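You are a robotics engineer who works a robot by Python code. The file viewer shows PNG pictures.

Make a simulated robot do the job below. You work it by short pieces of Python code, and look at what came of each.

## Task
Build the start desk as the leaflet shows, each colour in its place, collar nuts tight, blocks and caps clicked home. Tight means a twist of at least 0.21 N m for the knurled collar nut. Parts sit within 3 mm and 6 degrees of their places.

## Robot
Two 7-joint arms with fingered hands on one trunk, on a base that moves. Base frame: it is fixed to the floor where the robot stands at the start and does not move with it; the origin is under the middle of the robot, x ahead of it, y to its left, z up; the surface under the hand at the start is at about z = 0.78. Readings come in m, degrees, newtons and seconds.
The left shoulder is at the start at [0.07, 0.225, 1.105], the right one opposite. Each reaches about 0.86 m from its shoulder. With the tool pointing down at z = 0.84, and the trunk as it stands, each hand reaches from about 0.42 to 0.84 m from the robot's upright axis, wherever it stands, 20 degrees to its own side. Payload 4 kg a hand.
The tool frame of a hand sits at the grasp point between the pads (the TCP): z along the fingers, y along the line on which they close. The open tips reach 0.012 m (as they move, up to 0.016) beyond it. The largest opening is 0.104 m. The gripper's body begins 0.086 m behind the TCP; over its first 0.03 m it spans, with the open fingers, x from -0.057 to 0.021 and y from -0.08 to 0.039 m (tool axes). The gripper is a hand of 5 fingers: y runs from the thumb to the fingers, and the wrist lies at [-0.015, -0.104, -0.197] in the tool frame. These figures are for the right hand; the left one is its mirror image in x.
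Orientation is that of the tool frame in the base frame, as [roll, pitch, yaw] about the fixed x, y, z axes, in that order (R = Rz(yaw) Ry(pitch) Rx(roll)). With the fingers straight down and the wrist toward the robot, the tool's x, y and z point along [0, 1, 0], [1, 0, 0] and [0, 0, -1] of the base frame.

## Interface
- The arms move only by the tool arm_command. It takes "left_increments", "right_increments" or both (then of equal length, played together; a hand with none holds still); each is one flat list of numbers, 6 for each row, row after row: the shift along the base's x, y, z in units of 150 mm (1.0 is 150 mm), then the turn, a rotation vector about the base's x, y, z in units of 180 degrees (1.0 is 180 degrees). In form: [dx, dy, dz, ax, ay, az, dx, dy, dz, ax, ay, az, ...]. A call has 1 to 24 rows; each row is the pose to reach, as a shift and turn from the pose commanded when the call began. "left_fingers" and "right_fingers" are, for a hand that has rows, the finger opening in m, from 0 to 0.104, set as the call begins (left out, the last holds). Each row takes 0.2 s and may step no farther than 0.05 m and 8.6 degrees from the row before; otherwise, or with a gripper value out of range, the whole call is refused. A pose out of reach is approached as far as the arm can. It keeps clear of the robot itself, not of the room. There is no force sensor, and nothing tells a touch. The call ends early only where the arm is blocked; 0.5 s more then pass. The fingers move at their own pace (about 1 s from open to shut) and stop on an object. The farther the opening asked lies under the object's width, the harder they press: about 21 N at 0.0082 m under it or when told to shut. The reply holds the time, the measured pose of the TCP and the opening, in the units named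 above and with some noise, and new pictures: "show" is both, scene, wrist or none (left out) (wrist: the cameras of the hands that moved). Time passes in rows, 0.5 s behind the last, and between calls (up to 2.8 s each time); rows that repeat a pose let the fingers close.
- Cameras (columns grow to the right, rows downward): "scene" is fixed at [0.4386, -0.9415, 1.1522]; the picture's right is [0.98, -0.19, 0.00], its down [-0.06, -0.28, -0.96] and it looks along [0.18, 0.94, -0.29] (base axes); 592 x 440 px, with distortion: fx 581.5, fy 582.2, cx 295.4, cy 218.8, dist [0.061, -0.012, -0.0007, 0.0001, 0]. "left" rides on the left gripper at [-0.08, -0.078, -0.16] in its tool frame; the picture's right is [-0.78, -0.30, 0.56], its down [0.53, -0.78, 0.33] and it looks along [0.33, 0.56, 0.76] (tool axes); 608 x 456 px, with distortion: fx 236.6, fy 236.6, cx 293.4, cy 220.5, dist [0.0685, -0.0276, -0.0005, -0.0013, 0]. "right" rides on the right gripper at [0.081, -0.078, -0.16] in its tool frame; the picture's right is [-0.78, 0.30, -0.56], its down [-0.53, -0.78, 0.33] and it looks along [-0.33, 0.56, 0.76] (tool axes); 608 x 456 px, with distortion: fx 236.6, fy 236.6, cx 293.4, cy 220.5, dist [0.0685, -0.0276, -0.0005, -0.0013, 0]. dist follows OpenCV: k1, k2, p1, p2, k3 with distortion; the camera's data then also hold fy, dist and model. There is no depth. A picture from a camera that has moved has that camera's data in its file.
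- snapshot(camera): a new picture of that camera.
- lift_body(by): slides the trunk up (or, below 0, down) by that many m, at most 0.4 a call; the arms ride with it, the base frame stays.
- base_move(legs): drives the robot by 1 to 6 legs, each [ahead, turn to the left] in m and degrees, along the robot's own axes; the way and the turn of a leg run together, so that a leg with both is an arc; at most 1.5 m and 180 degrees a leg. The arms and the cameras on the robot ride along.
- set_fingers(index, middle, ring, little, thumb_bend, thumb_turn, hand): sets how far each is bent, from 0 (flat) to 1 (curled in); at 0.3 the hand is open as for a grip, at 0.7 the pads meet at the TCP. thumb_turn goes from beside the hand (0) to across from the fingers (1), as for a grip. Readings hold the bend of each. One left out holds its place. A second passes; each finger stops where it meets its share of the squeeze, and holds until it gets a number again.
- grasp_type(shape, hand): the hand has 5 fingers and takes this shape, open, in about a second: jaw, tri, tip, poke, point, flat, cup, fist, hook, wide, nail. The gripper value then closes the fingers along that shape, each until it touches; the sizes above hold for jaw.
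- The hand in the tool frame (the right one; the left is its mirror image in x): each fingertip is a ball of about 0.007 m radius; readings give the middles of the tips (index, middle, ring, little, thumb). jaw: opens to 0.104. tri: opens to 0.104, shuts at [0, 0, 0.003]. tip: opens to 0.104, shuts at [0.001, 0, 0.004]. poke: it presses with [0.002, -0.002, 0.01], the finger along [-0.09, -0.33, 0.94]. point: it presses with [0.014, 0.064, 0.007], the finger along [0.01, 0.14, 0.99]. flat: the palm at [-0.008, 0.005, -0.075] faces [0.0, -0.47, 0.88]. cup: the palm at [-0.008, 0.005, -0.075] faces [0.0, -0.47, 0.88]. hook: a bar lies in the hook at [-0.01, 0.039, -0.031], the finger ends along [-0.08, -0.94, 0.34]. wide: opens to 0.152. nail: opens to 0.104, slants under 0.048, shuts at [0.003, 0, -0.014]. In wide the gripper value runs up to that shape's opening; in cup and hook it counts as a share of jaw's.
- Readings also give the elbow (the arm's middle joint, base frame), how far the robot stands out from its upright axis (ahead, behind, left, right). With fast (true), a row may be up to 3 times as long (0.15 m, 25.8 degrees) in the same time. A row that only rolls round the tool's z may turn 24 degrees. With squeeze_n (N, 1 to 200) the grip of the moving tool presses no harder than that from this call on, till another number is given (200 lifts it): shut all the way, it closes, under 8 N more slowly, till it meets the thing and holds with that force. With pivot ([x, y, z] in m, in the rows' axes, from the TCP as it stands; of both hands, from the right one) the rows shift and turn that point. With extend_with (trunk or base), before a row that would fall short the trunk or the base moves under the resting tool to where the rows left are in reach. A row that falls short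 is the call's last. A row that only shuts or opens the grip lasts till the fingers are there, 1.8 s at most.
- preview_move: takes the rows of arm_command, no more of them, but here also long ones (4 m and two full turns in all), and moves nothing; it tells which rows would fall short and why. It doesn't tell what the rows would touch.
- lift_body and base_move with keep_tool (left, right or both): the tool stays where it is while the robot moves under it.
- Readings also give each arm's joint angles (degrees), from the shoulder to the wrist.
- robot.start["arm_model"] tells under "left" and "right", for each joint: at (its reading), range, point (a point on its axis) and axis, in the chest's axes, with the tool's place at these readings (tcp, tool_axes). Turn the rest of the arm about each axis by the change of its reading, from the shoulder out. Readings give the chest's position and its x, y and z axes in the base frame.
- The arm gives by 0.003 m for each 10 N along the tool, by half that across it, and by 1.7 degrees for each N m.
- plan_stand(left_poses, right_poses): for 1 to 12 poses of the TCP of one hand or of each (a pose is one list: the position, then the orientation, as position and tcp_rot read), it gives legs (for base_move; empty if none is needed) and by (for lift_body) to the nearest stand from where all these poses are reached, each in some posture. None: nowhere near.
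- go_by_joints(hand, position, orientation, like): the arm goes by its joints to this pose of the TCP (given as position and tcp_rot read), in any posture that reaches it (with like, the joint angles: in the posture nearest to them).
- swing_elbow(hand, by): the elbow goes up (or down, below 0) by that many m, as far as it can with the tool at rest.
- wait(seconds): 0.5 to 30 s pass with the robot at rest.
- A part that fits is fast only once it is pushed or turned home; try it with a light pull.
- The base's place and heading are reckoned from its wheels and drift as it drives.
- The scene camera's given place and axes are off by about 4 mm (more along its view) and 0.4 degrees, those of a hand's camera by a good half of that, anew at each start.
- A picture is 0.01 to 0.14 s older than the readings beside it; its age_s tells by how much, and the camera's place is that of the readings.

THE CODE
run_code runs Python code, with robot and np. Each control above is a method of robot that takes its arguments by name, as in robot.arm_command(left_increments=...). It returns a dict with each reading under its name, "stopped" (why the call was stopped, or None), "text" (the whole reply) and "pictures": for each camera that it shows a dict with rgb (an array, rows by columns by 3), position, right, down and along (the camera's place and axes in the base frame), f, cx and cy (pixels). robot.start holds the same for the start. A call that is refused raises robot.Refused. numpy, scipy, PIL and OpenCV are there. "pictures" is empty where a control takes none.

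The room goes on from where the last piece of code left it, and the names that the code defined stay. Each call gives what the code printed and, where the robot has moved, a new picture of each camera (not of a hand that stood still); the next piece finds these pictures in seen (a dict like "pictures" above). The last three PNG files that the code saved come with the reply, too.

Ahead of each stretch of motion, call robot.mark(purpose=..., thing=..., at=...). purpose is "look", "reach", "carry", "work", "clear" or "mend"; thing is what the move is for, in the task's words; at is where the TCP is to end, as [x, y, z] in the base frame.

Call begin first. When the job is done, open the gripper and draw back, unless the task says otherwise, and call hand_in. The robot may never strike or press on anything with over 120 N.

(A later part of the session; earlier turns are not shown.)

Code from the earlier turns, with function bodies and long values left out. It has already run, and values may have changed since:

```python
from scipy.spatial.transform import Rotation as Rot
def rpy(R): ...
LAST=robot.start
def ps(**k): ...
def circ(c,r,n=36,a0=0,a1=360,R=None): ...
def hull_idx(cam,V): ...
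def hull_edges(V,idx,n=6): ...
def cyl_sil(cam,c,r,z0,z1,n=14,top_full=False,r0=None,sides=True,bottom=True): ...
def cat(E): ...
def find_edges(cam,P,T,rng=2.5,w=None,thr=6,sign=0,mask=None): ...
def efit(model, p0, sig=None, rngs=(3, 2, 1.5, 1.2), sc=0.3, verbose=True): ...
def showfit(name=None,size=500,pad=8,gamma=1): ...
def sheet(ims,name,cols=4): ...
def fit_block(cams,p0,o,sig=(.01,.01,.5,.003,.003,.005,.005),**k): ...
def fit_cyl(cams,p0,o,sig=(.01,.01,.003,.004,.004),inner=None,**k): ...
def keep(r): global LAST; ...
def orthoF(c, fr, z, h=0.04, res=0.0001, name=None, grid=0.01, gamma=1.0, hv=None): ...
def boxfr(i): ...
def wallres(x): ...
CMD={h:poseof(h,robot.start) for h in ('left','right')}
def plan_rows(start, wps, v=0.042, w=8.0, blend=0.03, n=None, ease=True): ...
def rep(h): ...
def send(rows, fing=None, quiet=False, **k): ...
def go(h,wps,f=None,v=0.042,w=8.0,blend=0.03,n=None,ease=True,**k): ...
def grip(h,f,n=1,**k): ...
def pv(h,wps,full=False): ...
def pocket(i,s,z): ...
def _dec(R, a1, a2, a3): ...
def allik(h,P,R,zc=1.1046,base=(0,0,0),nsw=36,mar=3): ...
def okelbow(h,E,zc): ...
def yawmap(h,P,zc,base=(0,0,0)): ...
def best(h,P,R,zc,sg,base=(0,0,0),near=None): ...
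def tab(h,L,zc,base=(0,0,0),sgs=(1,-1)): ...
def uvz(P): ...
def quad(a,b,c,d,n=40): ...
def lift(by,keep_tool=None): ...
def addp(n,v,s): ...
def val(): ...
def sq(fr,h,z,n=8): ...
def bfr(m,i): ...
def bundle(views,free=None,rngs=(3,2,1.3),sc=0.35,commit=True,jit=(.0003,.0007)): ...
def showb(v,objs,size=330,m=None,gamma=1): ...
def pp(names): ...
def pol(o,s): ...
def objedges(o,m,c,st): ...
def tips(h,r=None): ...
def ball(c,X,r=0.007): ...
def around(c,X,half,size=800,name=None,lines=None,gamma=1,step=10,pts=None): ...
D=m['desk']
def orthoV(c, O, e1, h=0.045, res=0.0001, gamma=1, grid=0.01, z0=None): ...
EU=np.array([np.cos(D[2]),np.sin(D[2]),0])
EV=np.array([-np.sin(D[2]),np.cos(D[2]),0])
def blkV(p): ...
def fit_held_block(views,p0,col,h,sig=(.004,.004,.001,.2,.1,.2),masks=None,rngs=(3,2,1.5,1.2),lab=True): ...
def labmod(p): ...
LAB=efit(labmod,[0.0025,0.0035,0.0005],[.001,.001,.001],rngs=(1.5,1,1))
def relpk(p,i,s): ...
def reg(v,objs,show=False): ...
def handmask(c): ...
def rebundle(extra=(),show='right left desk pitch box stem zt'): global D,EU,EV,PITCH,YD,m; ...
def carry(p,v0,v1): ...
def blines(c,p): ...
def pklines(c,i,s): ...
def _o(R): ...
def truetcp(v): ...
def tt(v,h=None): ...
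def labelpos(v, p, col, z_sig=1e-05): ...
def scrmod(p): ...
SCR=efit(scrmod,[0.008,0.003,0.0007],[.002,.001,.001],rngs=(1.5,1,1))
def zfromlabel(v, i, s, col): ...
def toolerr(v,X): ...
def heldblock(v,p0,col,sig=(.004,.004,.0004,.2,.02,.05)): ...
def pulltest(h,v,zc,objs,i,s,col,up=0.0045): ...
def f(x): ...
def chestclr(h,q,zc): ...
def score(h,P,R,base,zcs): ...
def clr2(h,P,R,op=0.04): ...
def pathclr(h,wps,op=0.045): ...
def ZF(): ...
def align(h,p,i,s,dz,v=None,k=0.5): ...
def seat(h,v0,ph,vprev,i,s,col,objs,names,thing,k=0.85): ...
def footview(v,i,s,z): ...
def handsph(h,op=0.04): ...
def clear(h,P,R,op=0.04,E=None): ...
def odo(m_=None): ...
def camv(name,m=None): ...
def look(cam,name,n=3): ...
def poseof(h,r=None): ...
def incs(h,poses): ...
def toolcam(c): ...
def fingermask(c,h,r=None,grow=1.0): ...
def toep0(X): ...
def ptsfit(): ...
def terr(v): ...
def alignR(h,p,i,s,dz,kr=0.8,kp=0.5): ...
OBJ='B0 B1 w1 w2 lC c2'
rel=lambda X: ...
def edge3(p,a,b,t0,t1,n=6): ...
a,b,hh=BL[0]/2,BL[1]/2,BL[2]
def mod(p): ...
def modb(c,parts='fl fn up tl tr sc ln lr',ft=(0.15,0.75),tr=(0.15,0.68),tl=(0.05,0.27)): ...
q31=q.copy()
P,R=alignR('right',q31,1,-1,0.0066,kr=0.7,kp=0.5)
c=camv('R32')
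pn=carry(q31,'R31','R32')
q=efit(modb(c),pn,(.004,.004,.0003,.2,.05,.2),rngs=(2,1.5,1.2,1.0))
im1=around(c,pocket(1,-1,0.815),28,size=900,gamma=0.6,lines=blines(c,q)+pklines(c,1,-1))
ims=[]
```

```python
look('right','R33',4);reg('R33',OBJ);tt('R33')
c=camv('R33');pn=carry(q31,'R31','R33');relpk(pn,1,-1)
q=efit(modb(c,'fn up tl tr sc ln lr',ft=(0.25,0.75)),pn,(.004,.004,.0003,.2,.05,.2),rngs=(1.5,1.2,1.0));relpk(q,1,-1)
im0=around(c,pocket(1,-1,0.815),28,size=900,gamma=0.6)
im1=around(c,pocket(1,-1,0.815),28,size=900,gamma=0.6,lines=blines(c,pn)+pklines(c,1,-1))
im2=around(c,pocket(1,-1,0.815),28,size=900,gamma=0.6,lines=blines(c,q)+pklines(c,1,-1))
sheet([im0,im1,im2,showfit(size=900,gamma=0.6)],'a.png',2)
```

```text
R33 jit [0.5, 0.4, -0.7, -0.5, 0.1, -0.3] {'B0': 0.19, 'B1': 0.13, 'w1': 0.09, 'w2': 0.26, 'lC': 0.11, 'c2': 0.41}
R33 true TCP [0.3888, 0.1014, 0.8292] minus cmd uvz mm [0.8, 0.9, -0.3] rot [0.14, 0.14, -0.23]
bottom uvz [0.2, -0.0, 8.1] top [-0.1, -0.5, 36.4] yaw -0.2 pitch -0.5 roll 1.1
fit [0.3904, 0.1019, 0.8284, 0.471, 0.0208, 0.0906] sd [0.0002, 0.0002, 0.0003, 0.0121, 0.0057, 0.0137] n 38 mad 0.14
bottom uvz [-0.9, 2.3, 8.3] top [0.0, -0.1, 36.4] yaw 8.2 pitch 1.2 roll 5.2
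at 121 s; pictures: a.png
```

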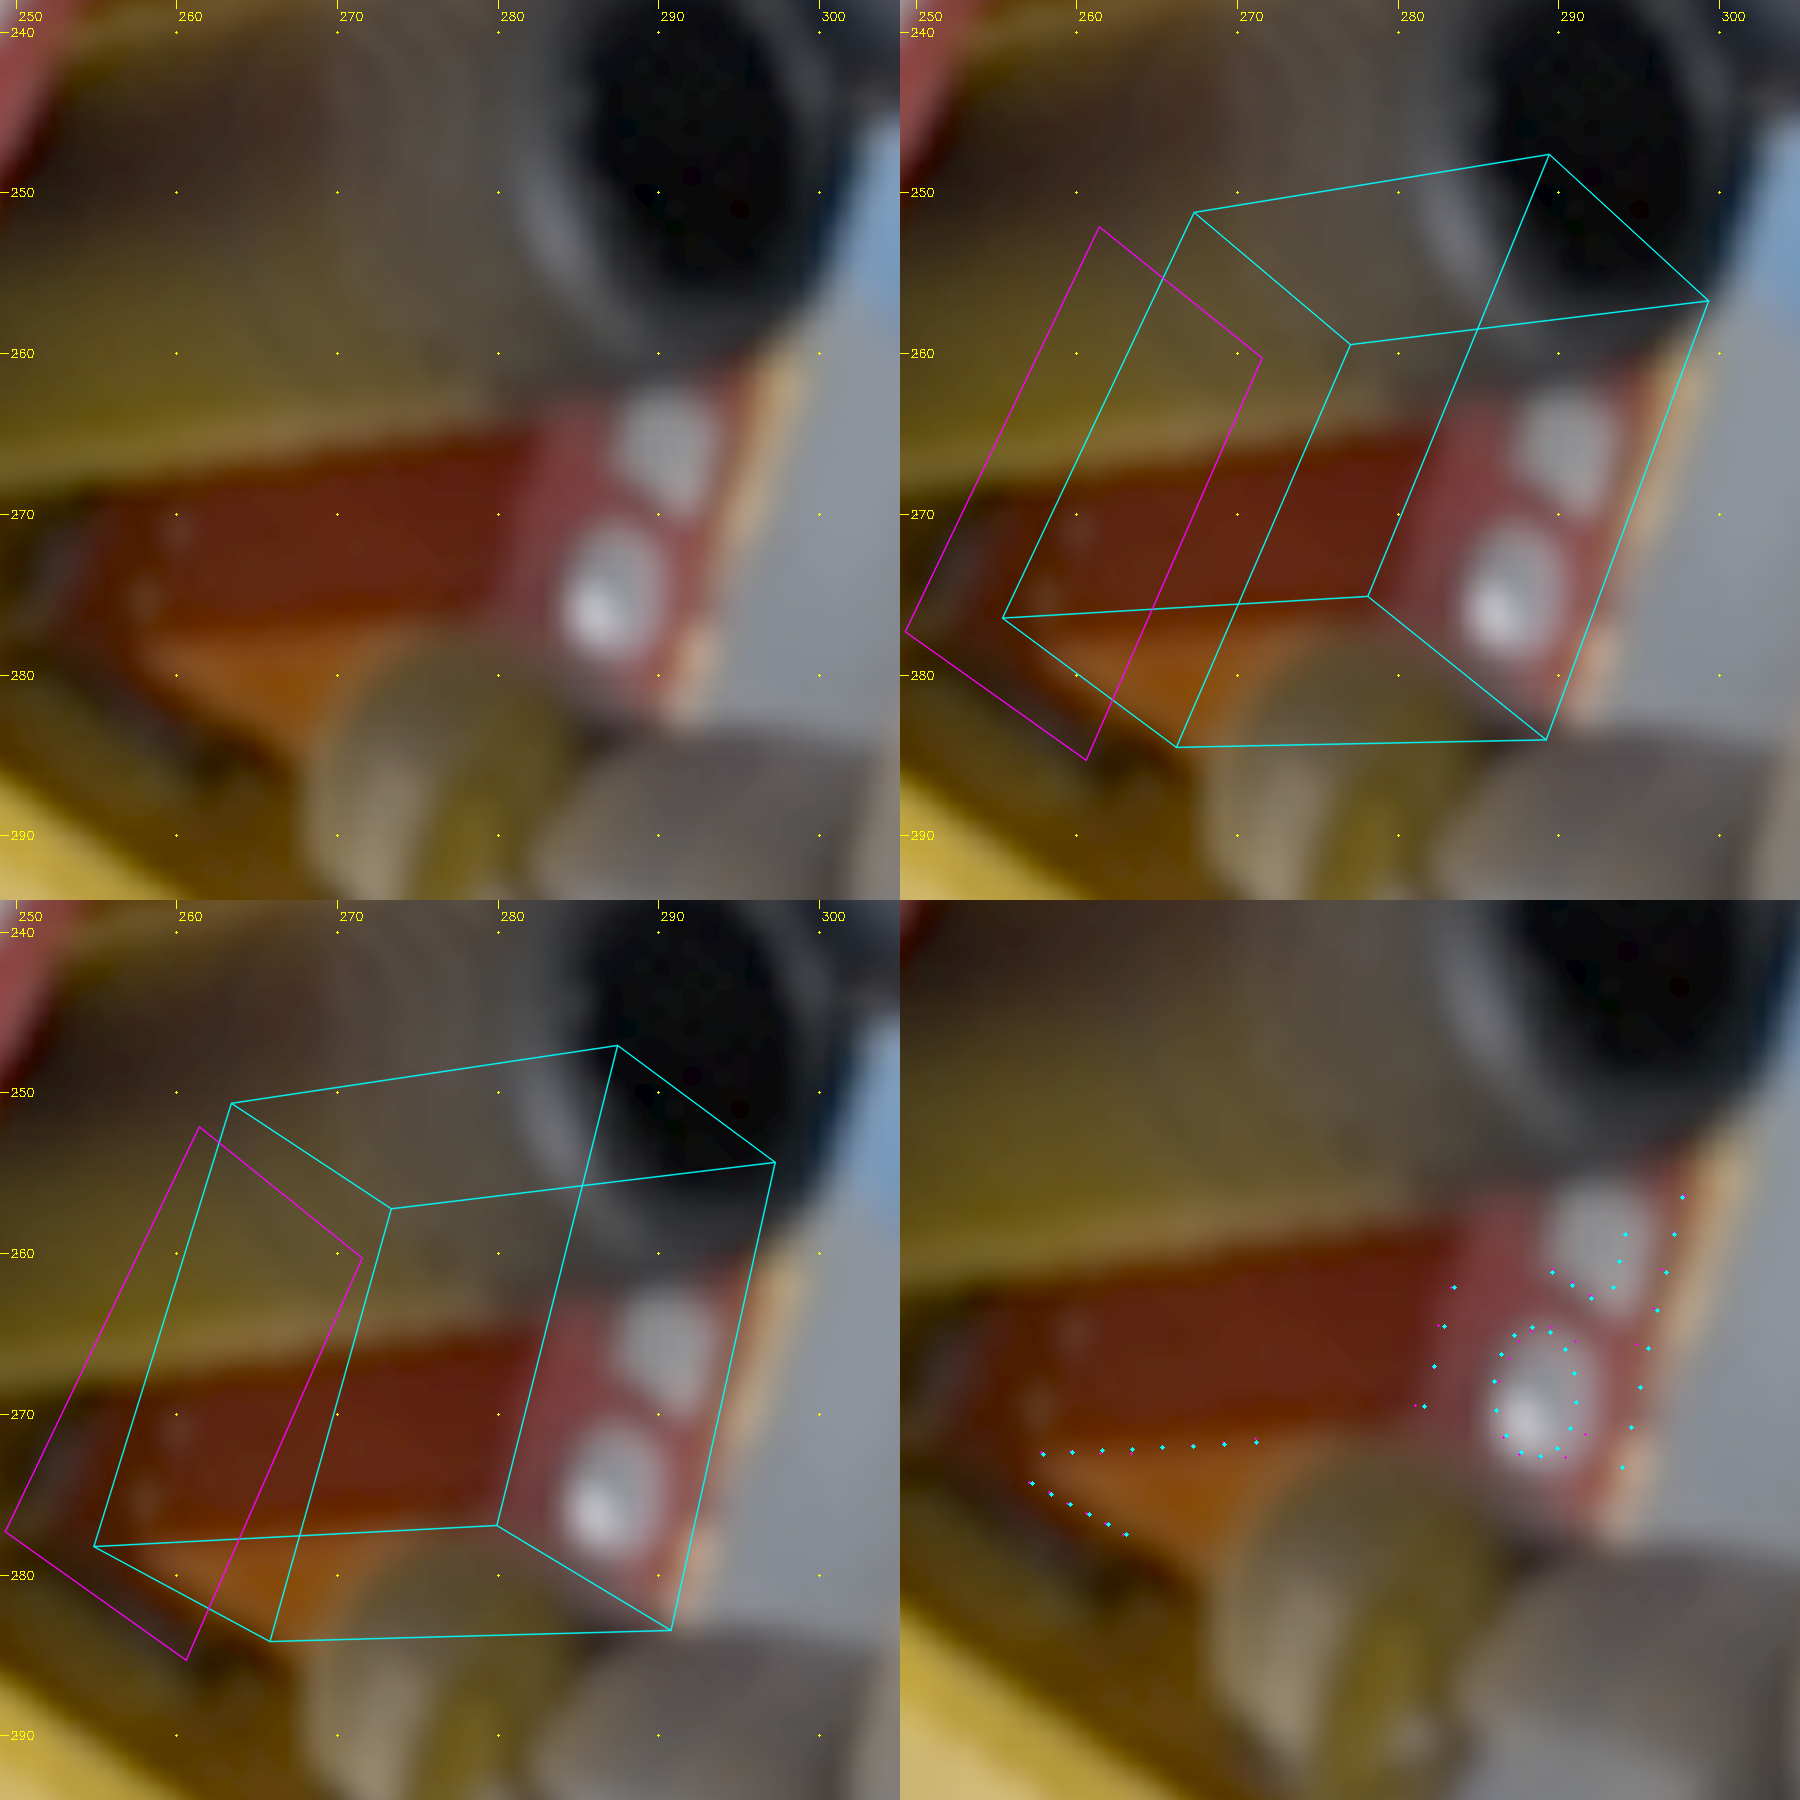

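```python
grip('right',0.0,squeeze_n=4)
print(LAST['right_fingertips'][0],LAST['right_fingertips'][4])
look('right','R34',4);reg('R34',OBJ);tt('R34')
c=camv('R34');pn=carry(q31,'R31','R34');relpk(pn,1,-1)
q=efit(modb(c),pn,(.004,.004,.0003,.2,.05,.2),rngs=(2,1.5,1.2,1.0));relpk(q,1,-1)
im0=around(c,pocket(1,-1,0.815),28,size=900,gamma=0.6)
im1=around(c,pocket(1,-1,0.815),28,size=900,gamma=0.6,lines=blines(c,pn)+pklines(c,1,-1))
im2=around(c,pocket(1,-1,0.815),28,size=900,gamma=0.6,lines=blines(c,q)+pklines(c,1,-1))
sheet([im0,im1,im2,showfit(size=900,gamma=0.6)],'a.png',2)
```

```text
right t=121.6 P [0.38860622930114935, 0.10158036651992054, 0.8273] rpy [-179.9, 11.9, 111.5] err mm [0.2, 1.3, -2.1] deg [0.4, 0.3, -0.2] open 0.022 q [20, 14, -92, 93, -18, -90, 88] chest 1.409
[0.0001, 0.0186, 0.0045] [-0.0005, -0.018, 0.0027]
R34 jit [0.5, 0.3, -0.8, -0.5, 0.3, -0.6] {'B0': 0.17, 'B1': 0.08, 'w1': 0.06, 'w2': 0.22, 'lC': 0.1, 'c2': 0.44}
R34 true TCP [0.3888, 0.1015, 0.8293] minus cmd uvz mm [0.8, 1.0, -0.2] rot [0.13, 0.13, -0.22]
bottom uvz [0.2, 0.0, 8.2] top [-0.1, -0.5, 36.5] yaw -0.2 pitch -0.5 roll 1.0
fit [0.391, 0.1002, 0.8286, 0.3424, 0.0274, -0.0501] sd [0.0002, 0.0002, 0.0003, 0.0124, 0.0061, 0.0088] n 49 mad 0.24
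bottom uvz [-0.8, -3.4, 8.4] top [-0.0, -2.0, 36.6] yaw 0.9 pitch 1.6 roll -2.9
at 122 s; pictures: scene, a.png
```

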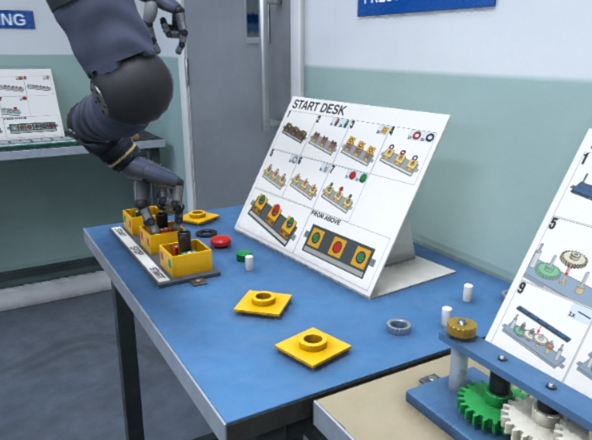

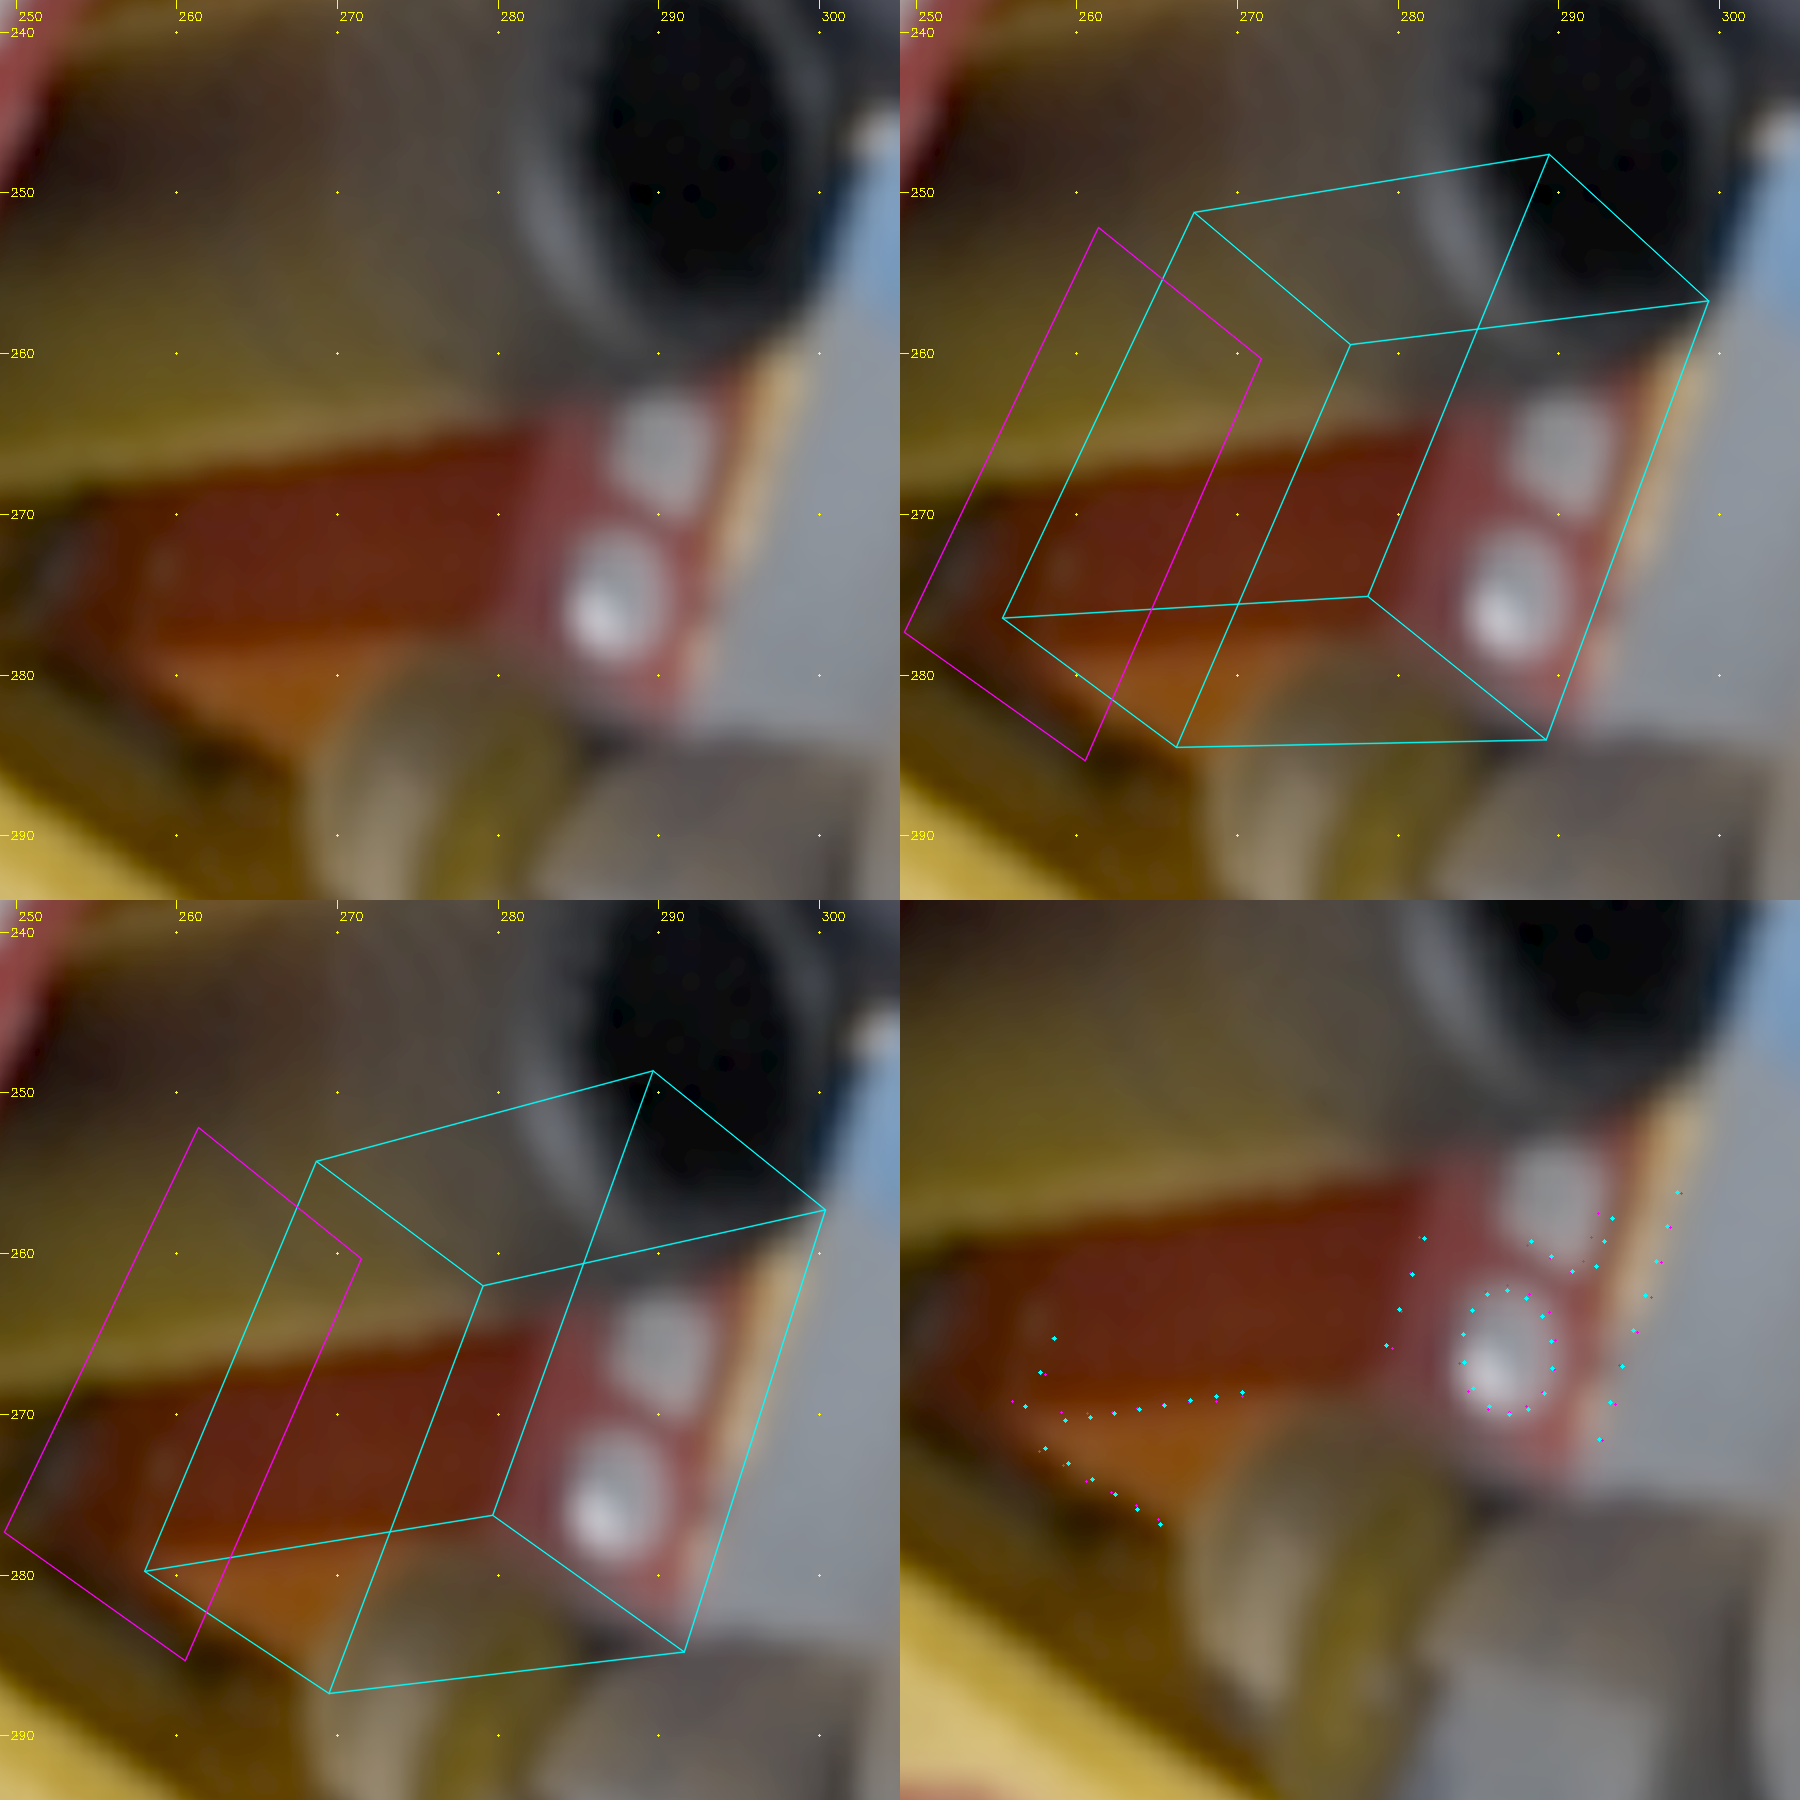

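```python
def modc(c):
    def mod(p):
        R=Rot.from_euler('ZYX',p[3:6]).as_matrix();W=dict(w=[0,.5,.5],thr=8)
        return [(c,edge3(p,(-a,b,-hh),(-a,-b,-hh),0.2,0.7,6),dict(w=[1,0,-.5],thr=3)),
        (c,edge3(p,(-a,b,-hh),(-a,b,0),0.15,0.62,8),dict(w=[.3,1,0],thr=3)),
        (c,edge3(p,(-a,b,0),(a,b,0),0.1,0.42,6),dict(w=[0,.5,.5],thr=2)),
        (c,circ(p[:3]+R@[-SCR[0],0,SCR[2]],SCR[1],14,R=R),dict(w=[0,.5,.5],sign=1,thr=8)),
        (c,edge3(p,(-LAB[0],LAB[1],LAB[2]),(-LAB[0],-LAB[1],LAB[2]),0.25,0.75,3),W),
        (c,edge3(p,(-LAB[0],-LAB[1],LAB[2]),(LAB[0],-LAB[1],LAB[2]),0.2,0.8,4),W),
        (c,edge3(p,(-LAB[0],LAB[1],LAB[2]),(LAB[0],LAB[1],LAB[2]),0.2,0.6,3),W)]
    return mod
q0=q.copy();q0[3]=D[2]+0.1;q0[:2]=pocket(1,-1,0)[:2]-0.001*EV[:2]
q=efit(modc(c),q0,(.004,.004,.0003,.2,.05,.2),rngs=(2,1.5,1.2,1.0));relpk(q,1,-1)
k=pocket(1,-1,0);fr=[k[0],k[1],D[2]]
im0=orthoF(c,fr,0.8286,h=0.0225,res=0.00005,grid=0.005,gamma=0.7)
im1=orthoF(c,fr,0.8003,h=0.0225,res=0.00005,grid=0.005,gamma=0.5)
im2=around(c,pocket(1,-1,0.815),28,size=900,gamma=0.6,lines=blines(c,q)+pklines(c,1,-1))
sheet([im0,im1,im2,showfit(size=900,gamma=0.6)],'a.png',2)
```

```text
fit [0.3906, 0.1008, 0.8287, 0.4015, 0.0302, 0.0045] sd [0.0002, 0.0002, 0.0003, 0.0143, 0.0057, 0.0146] n 44 mad 0.12
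bottom uvz [-1.0, -1.2, 8.4] top [-0.1, -1.2, 36.7] yaw 4.3 pitch 1.7 roll 0.3
at 122 s; pictures: a.png
```

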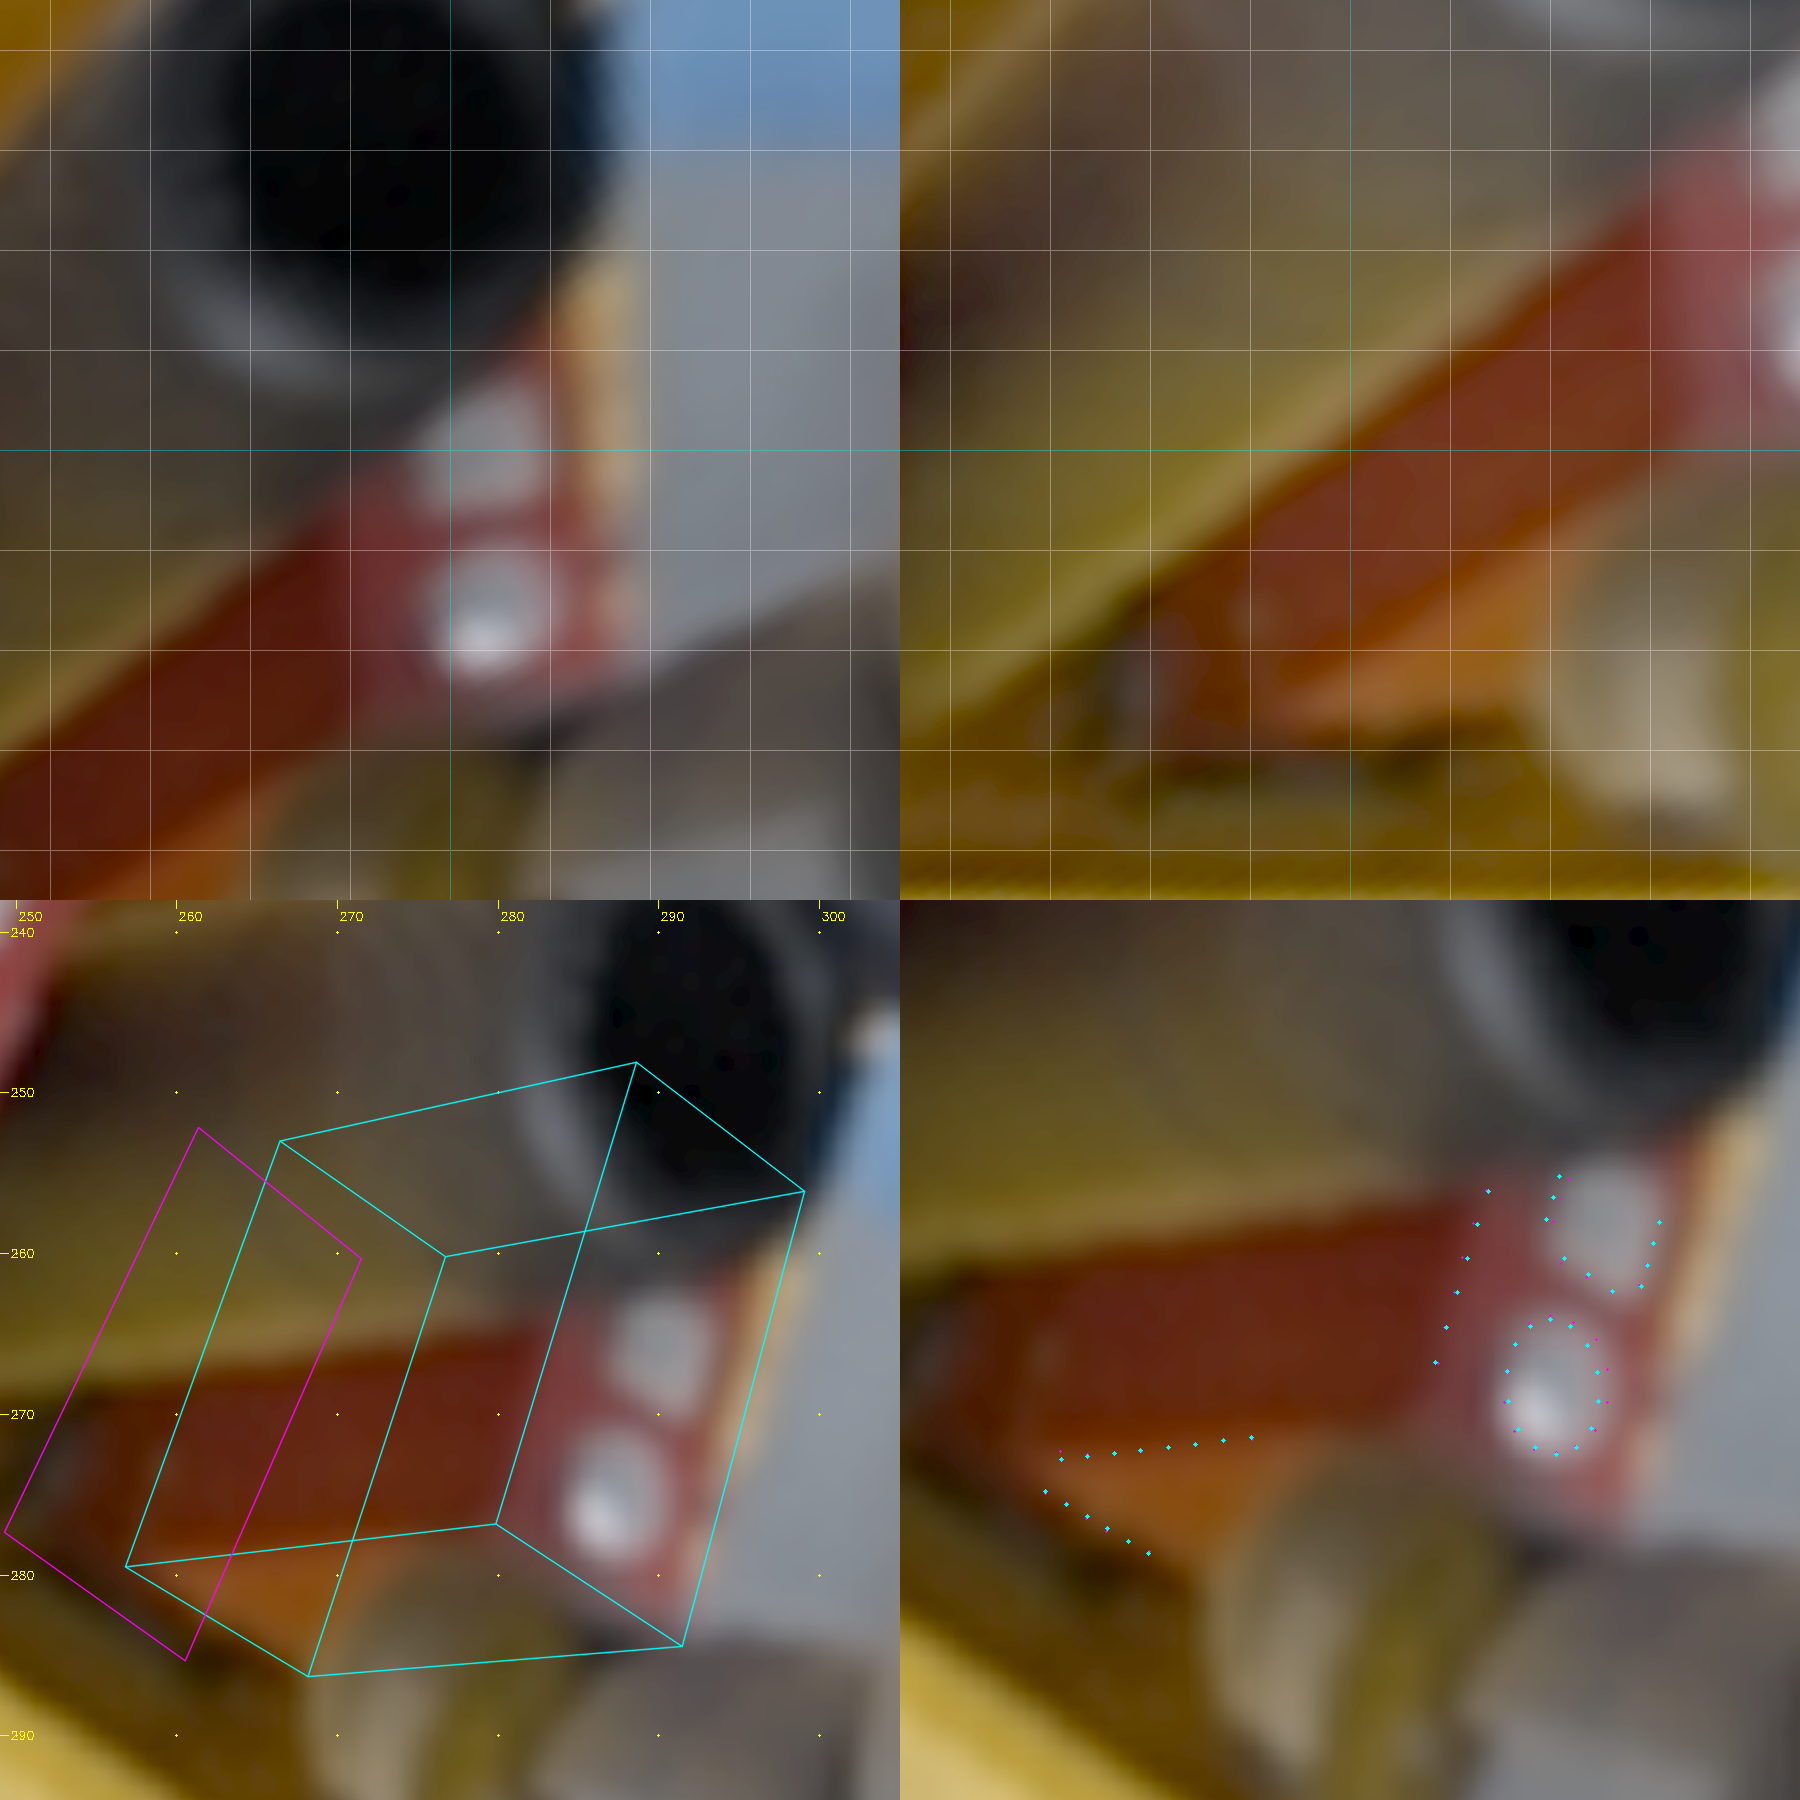

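```python
q34=q.copy()
P,R=alignR('right',q34,1,-1,0.0060,kr=0.0,kp=0.5)
print(P,rpy(R),(P-CMD['right'][0])*1000)
robot.mark(purpose='mend',thing='red block',at=P.tolist())
go('right',[(P,R)],n=2)
print(LAST['right_fingertips'][0],LAST['right_fingertips'][4])
look('right','R35',4);reg('R35',OBJ);tt('R35')
c=camv('R35');pn=carry(q34,'R34','R35');relpk(pn,1,-1)
q=efit(modc(c),pn,(.004,.004,.0003,.2,.05,.2),rngs=(1.5,1.2,1.0));relpk(q,1,-1)
im0=orthoF(c,fr,q[2],h=0.0225,res=0.00005,grid=0.005,gamma=0.7)
im1=orthoF(c,fr,q[2]-0.0283,h=0.0225,res=0.00005,grid=0.005,gamma=0.5)
im2=around(c,pocket(1,-1,0.815),28,size=900,gamma=0.6,lines=blines(c,q)+pklines(c,1,-1))
sheet([im0,im1,im2,showfit(size=900,gamma=0.6)],'a.png',2)
```

```text
[0.38850014 0.10167783 0.82800654] [179.10896137  12.32194728 106.59669286] [ 0.12612587  1.39165324 -1.43067752]
right t=122.5 P [0.38732134708203547, 0.1029942539563896, 0.8266] rpy [179.2, 12.2, 107.0] err mm [-1.2, 1.3, -1.4] deg [0.1, 0.1, -0.2] open 0.0218 q [18, 12, -90, 91, -19, -92, 91] chest 1.409
[0.0002, 0.0191, 0.004] [-0.0005, -0.018, 0.0027]
R35 jit [0.9, 0.3, -1.1, 2.2, -1.6, -1.1] {'B0': 0.15, 'B1': 0.11, 'w1': 0.11, 'w2': 0.21, 'lC': 0.11, 'c2': 0.5}
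R35 true TCP [0.3887, 0.1035, 0.8281] minus cmd uvz mm [0.8, 1.6, 0.1] rot [0.08, 0.08, 0.14]
bottom uvz [-0.1, 0.7, 7.2] top [0.3, 0.6, 35.5] yaw 0.4 pitch 0.8 roll 0.2
fit [0.3909, 0.1025, 0.8275, 0.2883, -0.0026, -0.0054] sd [0.0002, 0.0002, 0.0003, 0.0159, 0.0059, 0.0153] n 40 mad 0.18
bottom uvz [0.7, 0.0, 7.2] top [0.7, 0.2, 35.5] yaw -2.2 pitch -0.2 roll -0.3
at 122 s; pictures: scene, right, a.png
```

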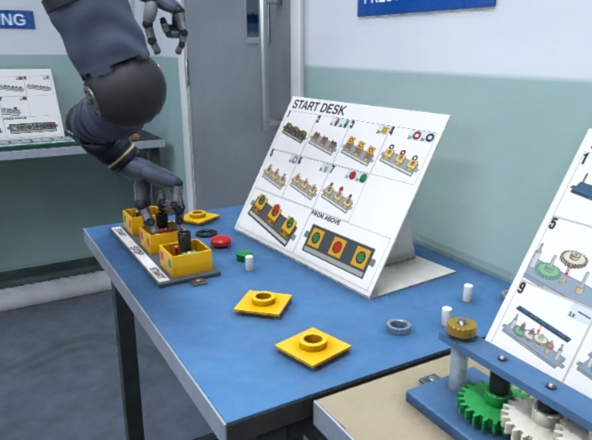

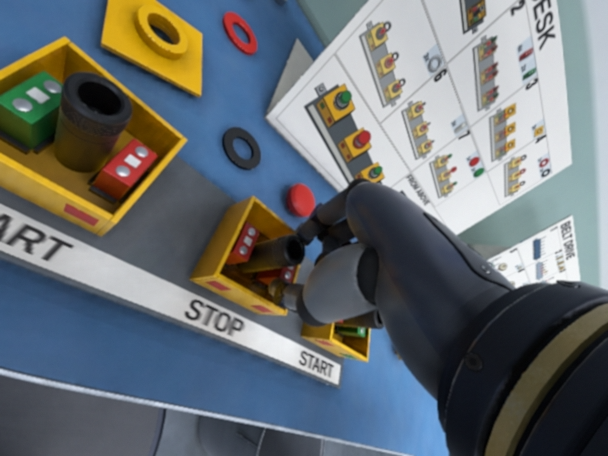

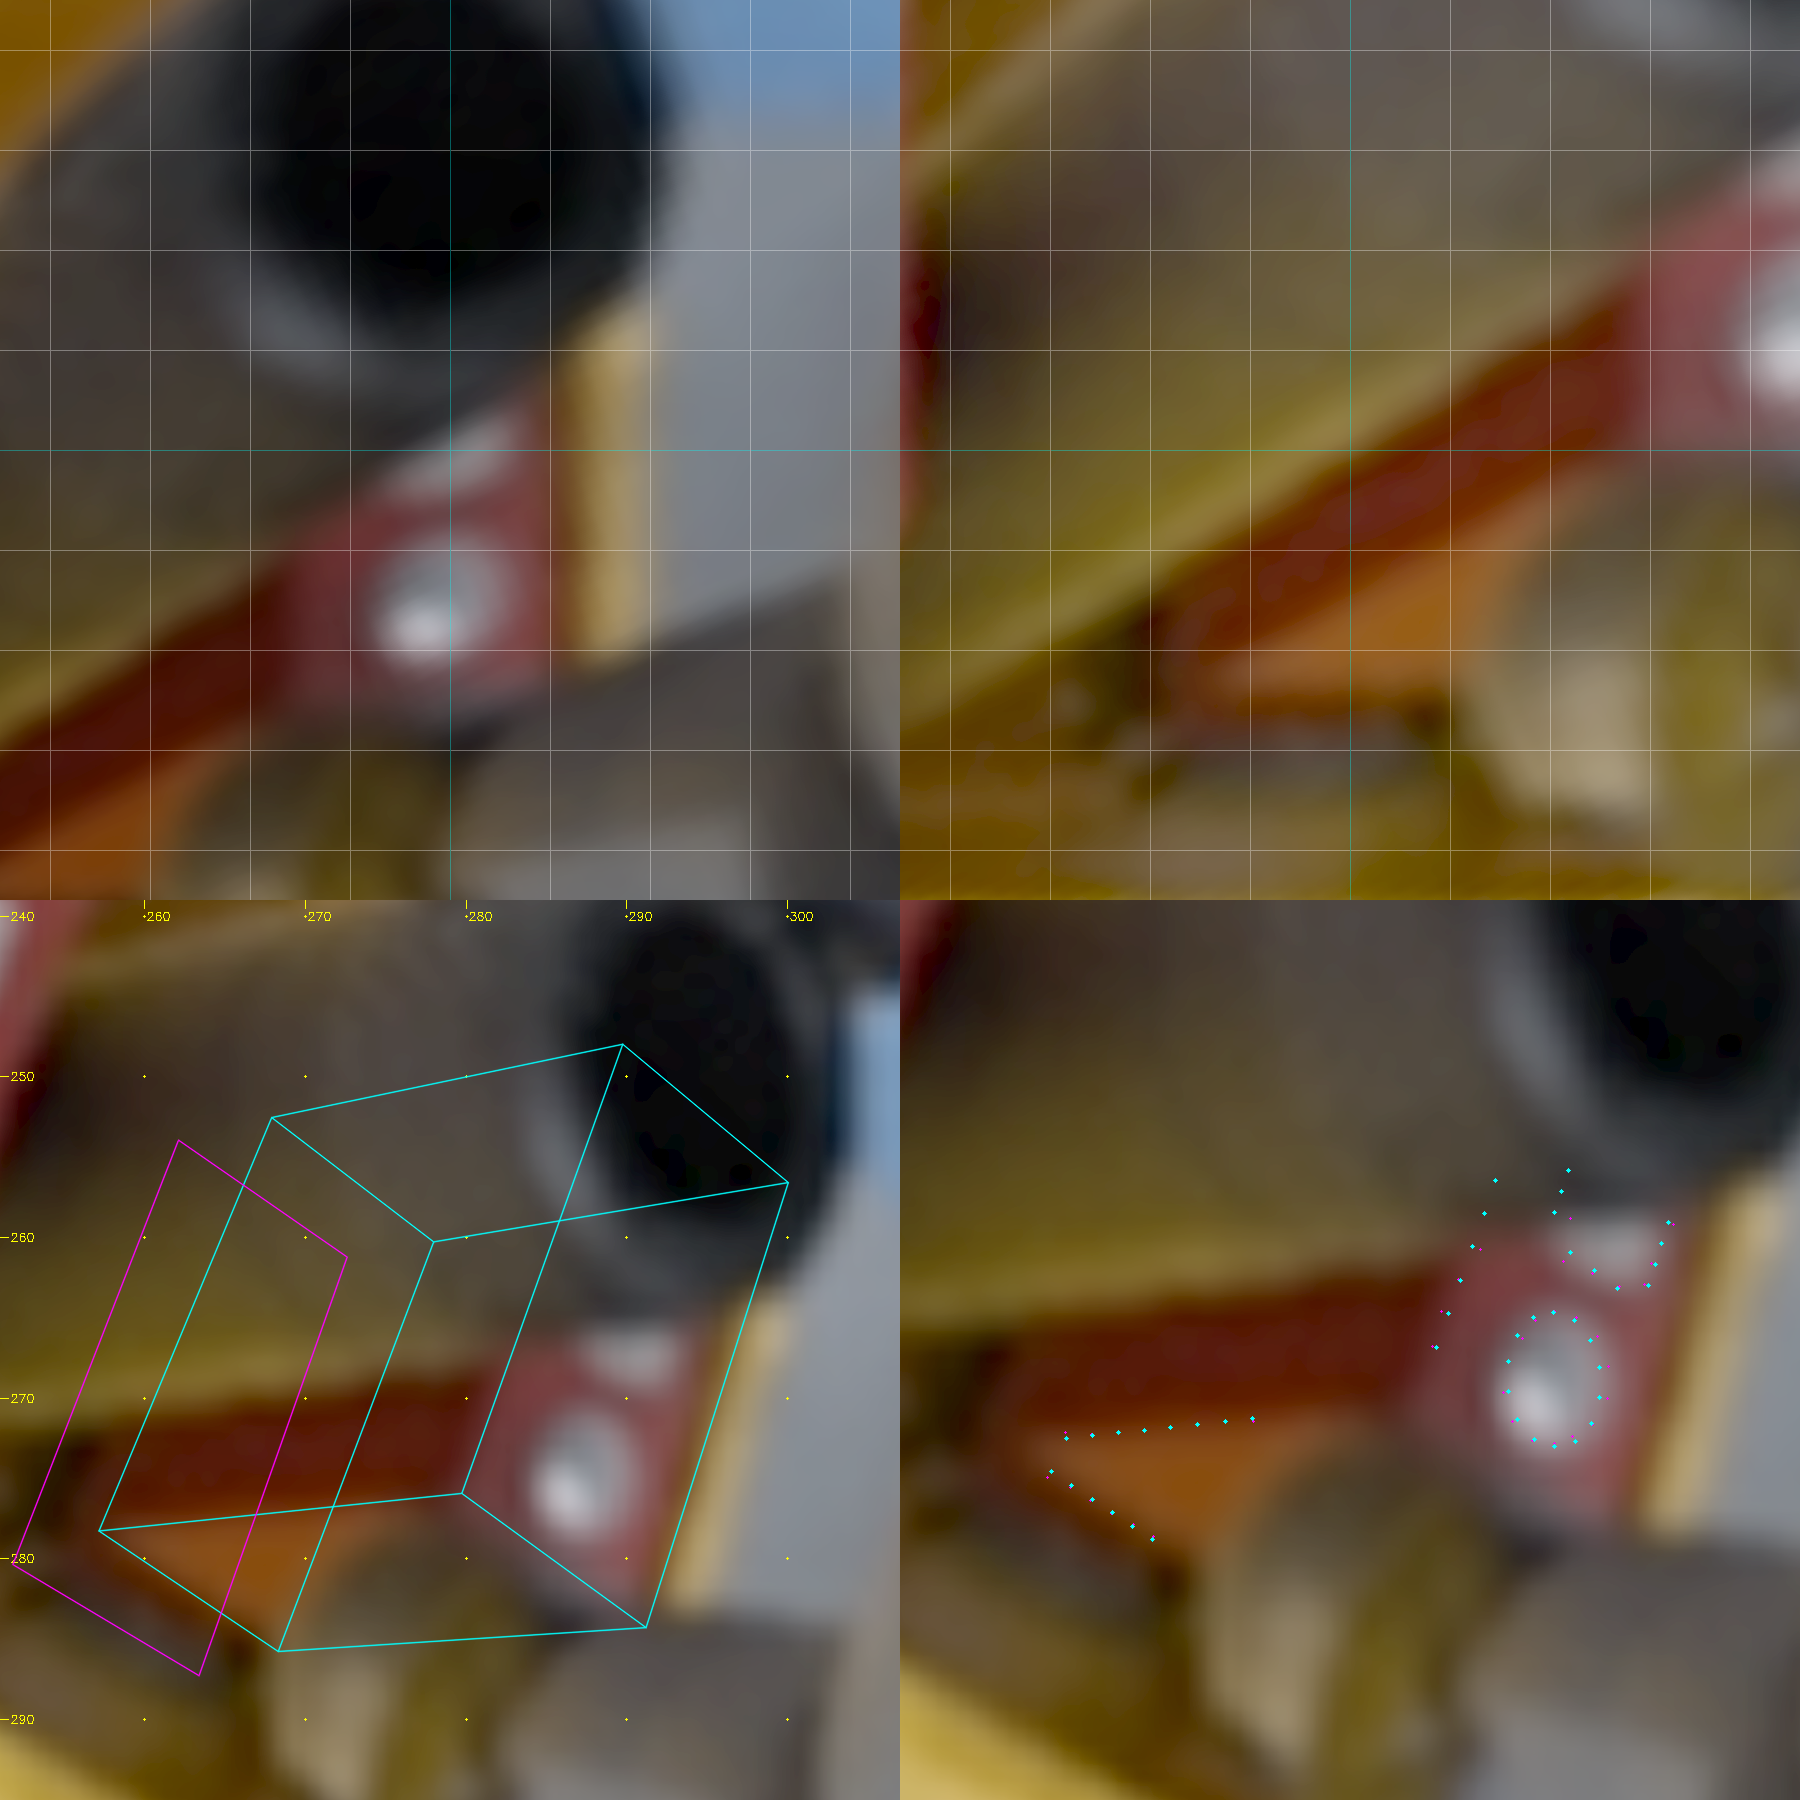

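```python
q35=q.copy()
P,R=CMD['right'];P=P-0.0005*EU-0.0002*EV;R=Rot.from_euler('z',1.5,degrees=True).as_matrix()@R
robot.mark(purpose='work',thing='red block',at=[P[0],P[1],0.8225])
send({'right':[(np.r_[P[:2],z],R) for z in (0.8272,0.8248,0.8225)]})
print(LAST['right_fingertips'][0],LAST['right_fingertips'][4])
look('right','R36',4);reg('R36',OBJ);tt('R36')
c=camv('R36');pn=carry(q35,'R35','R36');relpk(pn,1,-1)
im0=orthoF(c,fr,pn[2],h=0.0225,res=0.00005,grid=0.005,gamma=0.7)
im2=around(c,pocket(1,-1,0.815),28,size=900,gamma=0.6,lines=blines(c,pn)+pklines(c,1,-1))
sheet([im0,im2],'a.png',2)
```

```text
right t=123.2 P [0.3898265751697305, 0.10346736306497219, 0.8213] rpy [179.0, 12.2, 108.6] err mm [1.7, 2.1, -1.2] deg [0.1, -0.1, -0.1] open 0.0218 q [18, 12, -91, 90, -19, -91, 90] chest 1.409
[0.0002, 0.0191, 0.004] [-0.0005, -0.018, 0.0027]
R36 jit [1.3, 0.5, -0.2, -0.3, 0.8, -1.3] {'B0': 0.19, 'B1': 0.11, 'w1': 0.1, 'w2': 0.16, 'lC': 0.13, 'c2': 0.65}
R36 true TCP [0.3884, 0.1028, 0.8233] minus cmd uvz mm [0.8, 1.3, 0.8] rot [-0.06, 0.01, -0.04]
bottom uvz [0.3, -0.5, 2.5] top [0.3, -0.3, 30.8] yaw -0.9 pitch -0.2 roll -0.5
at 123 s; pictures: scene, right, a.png
```

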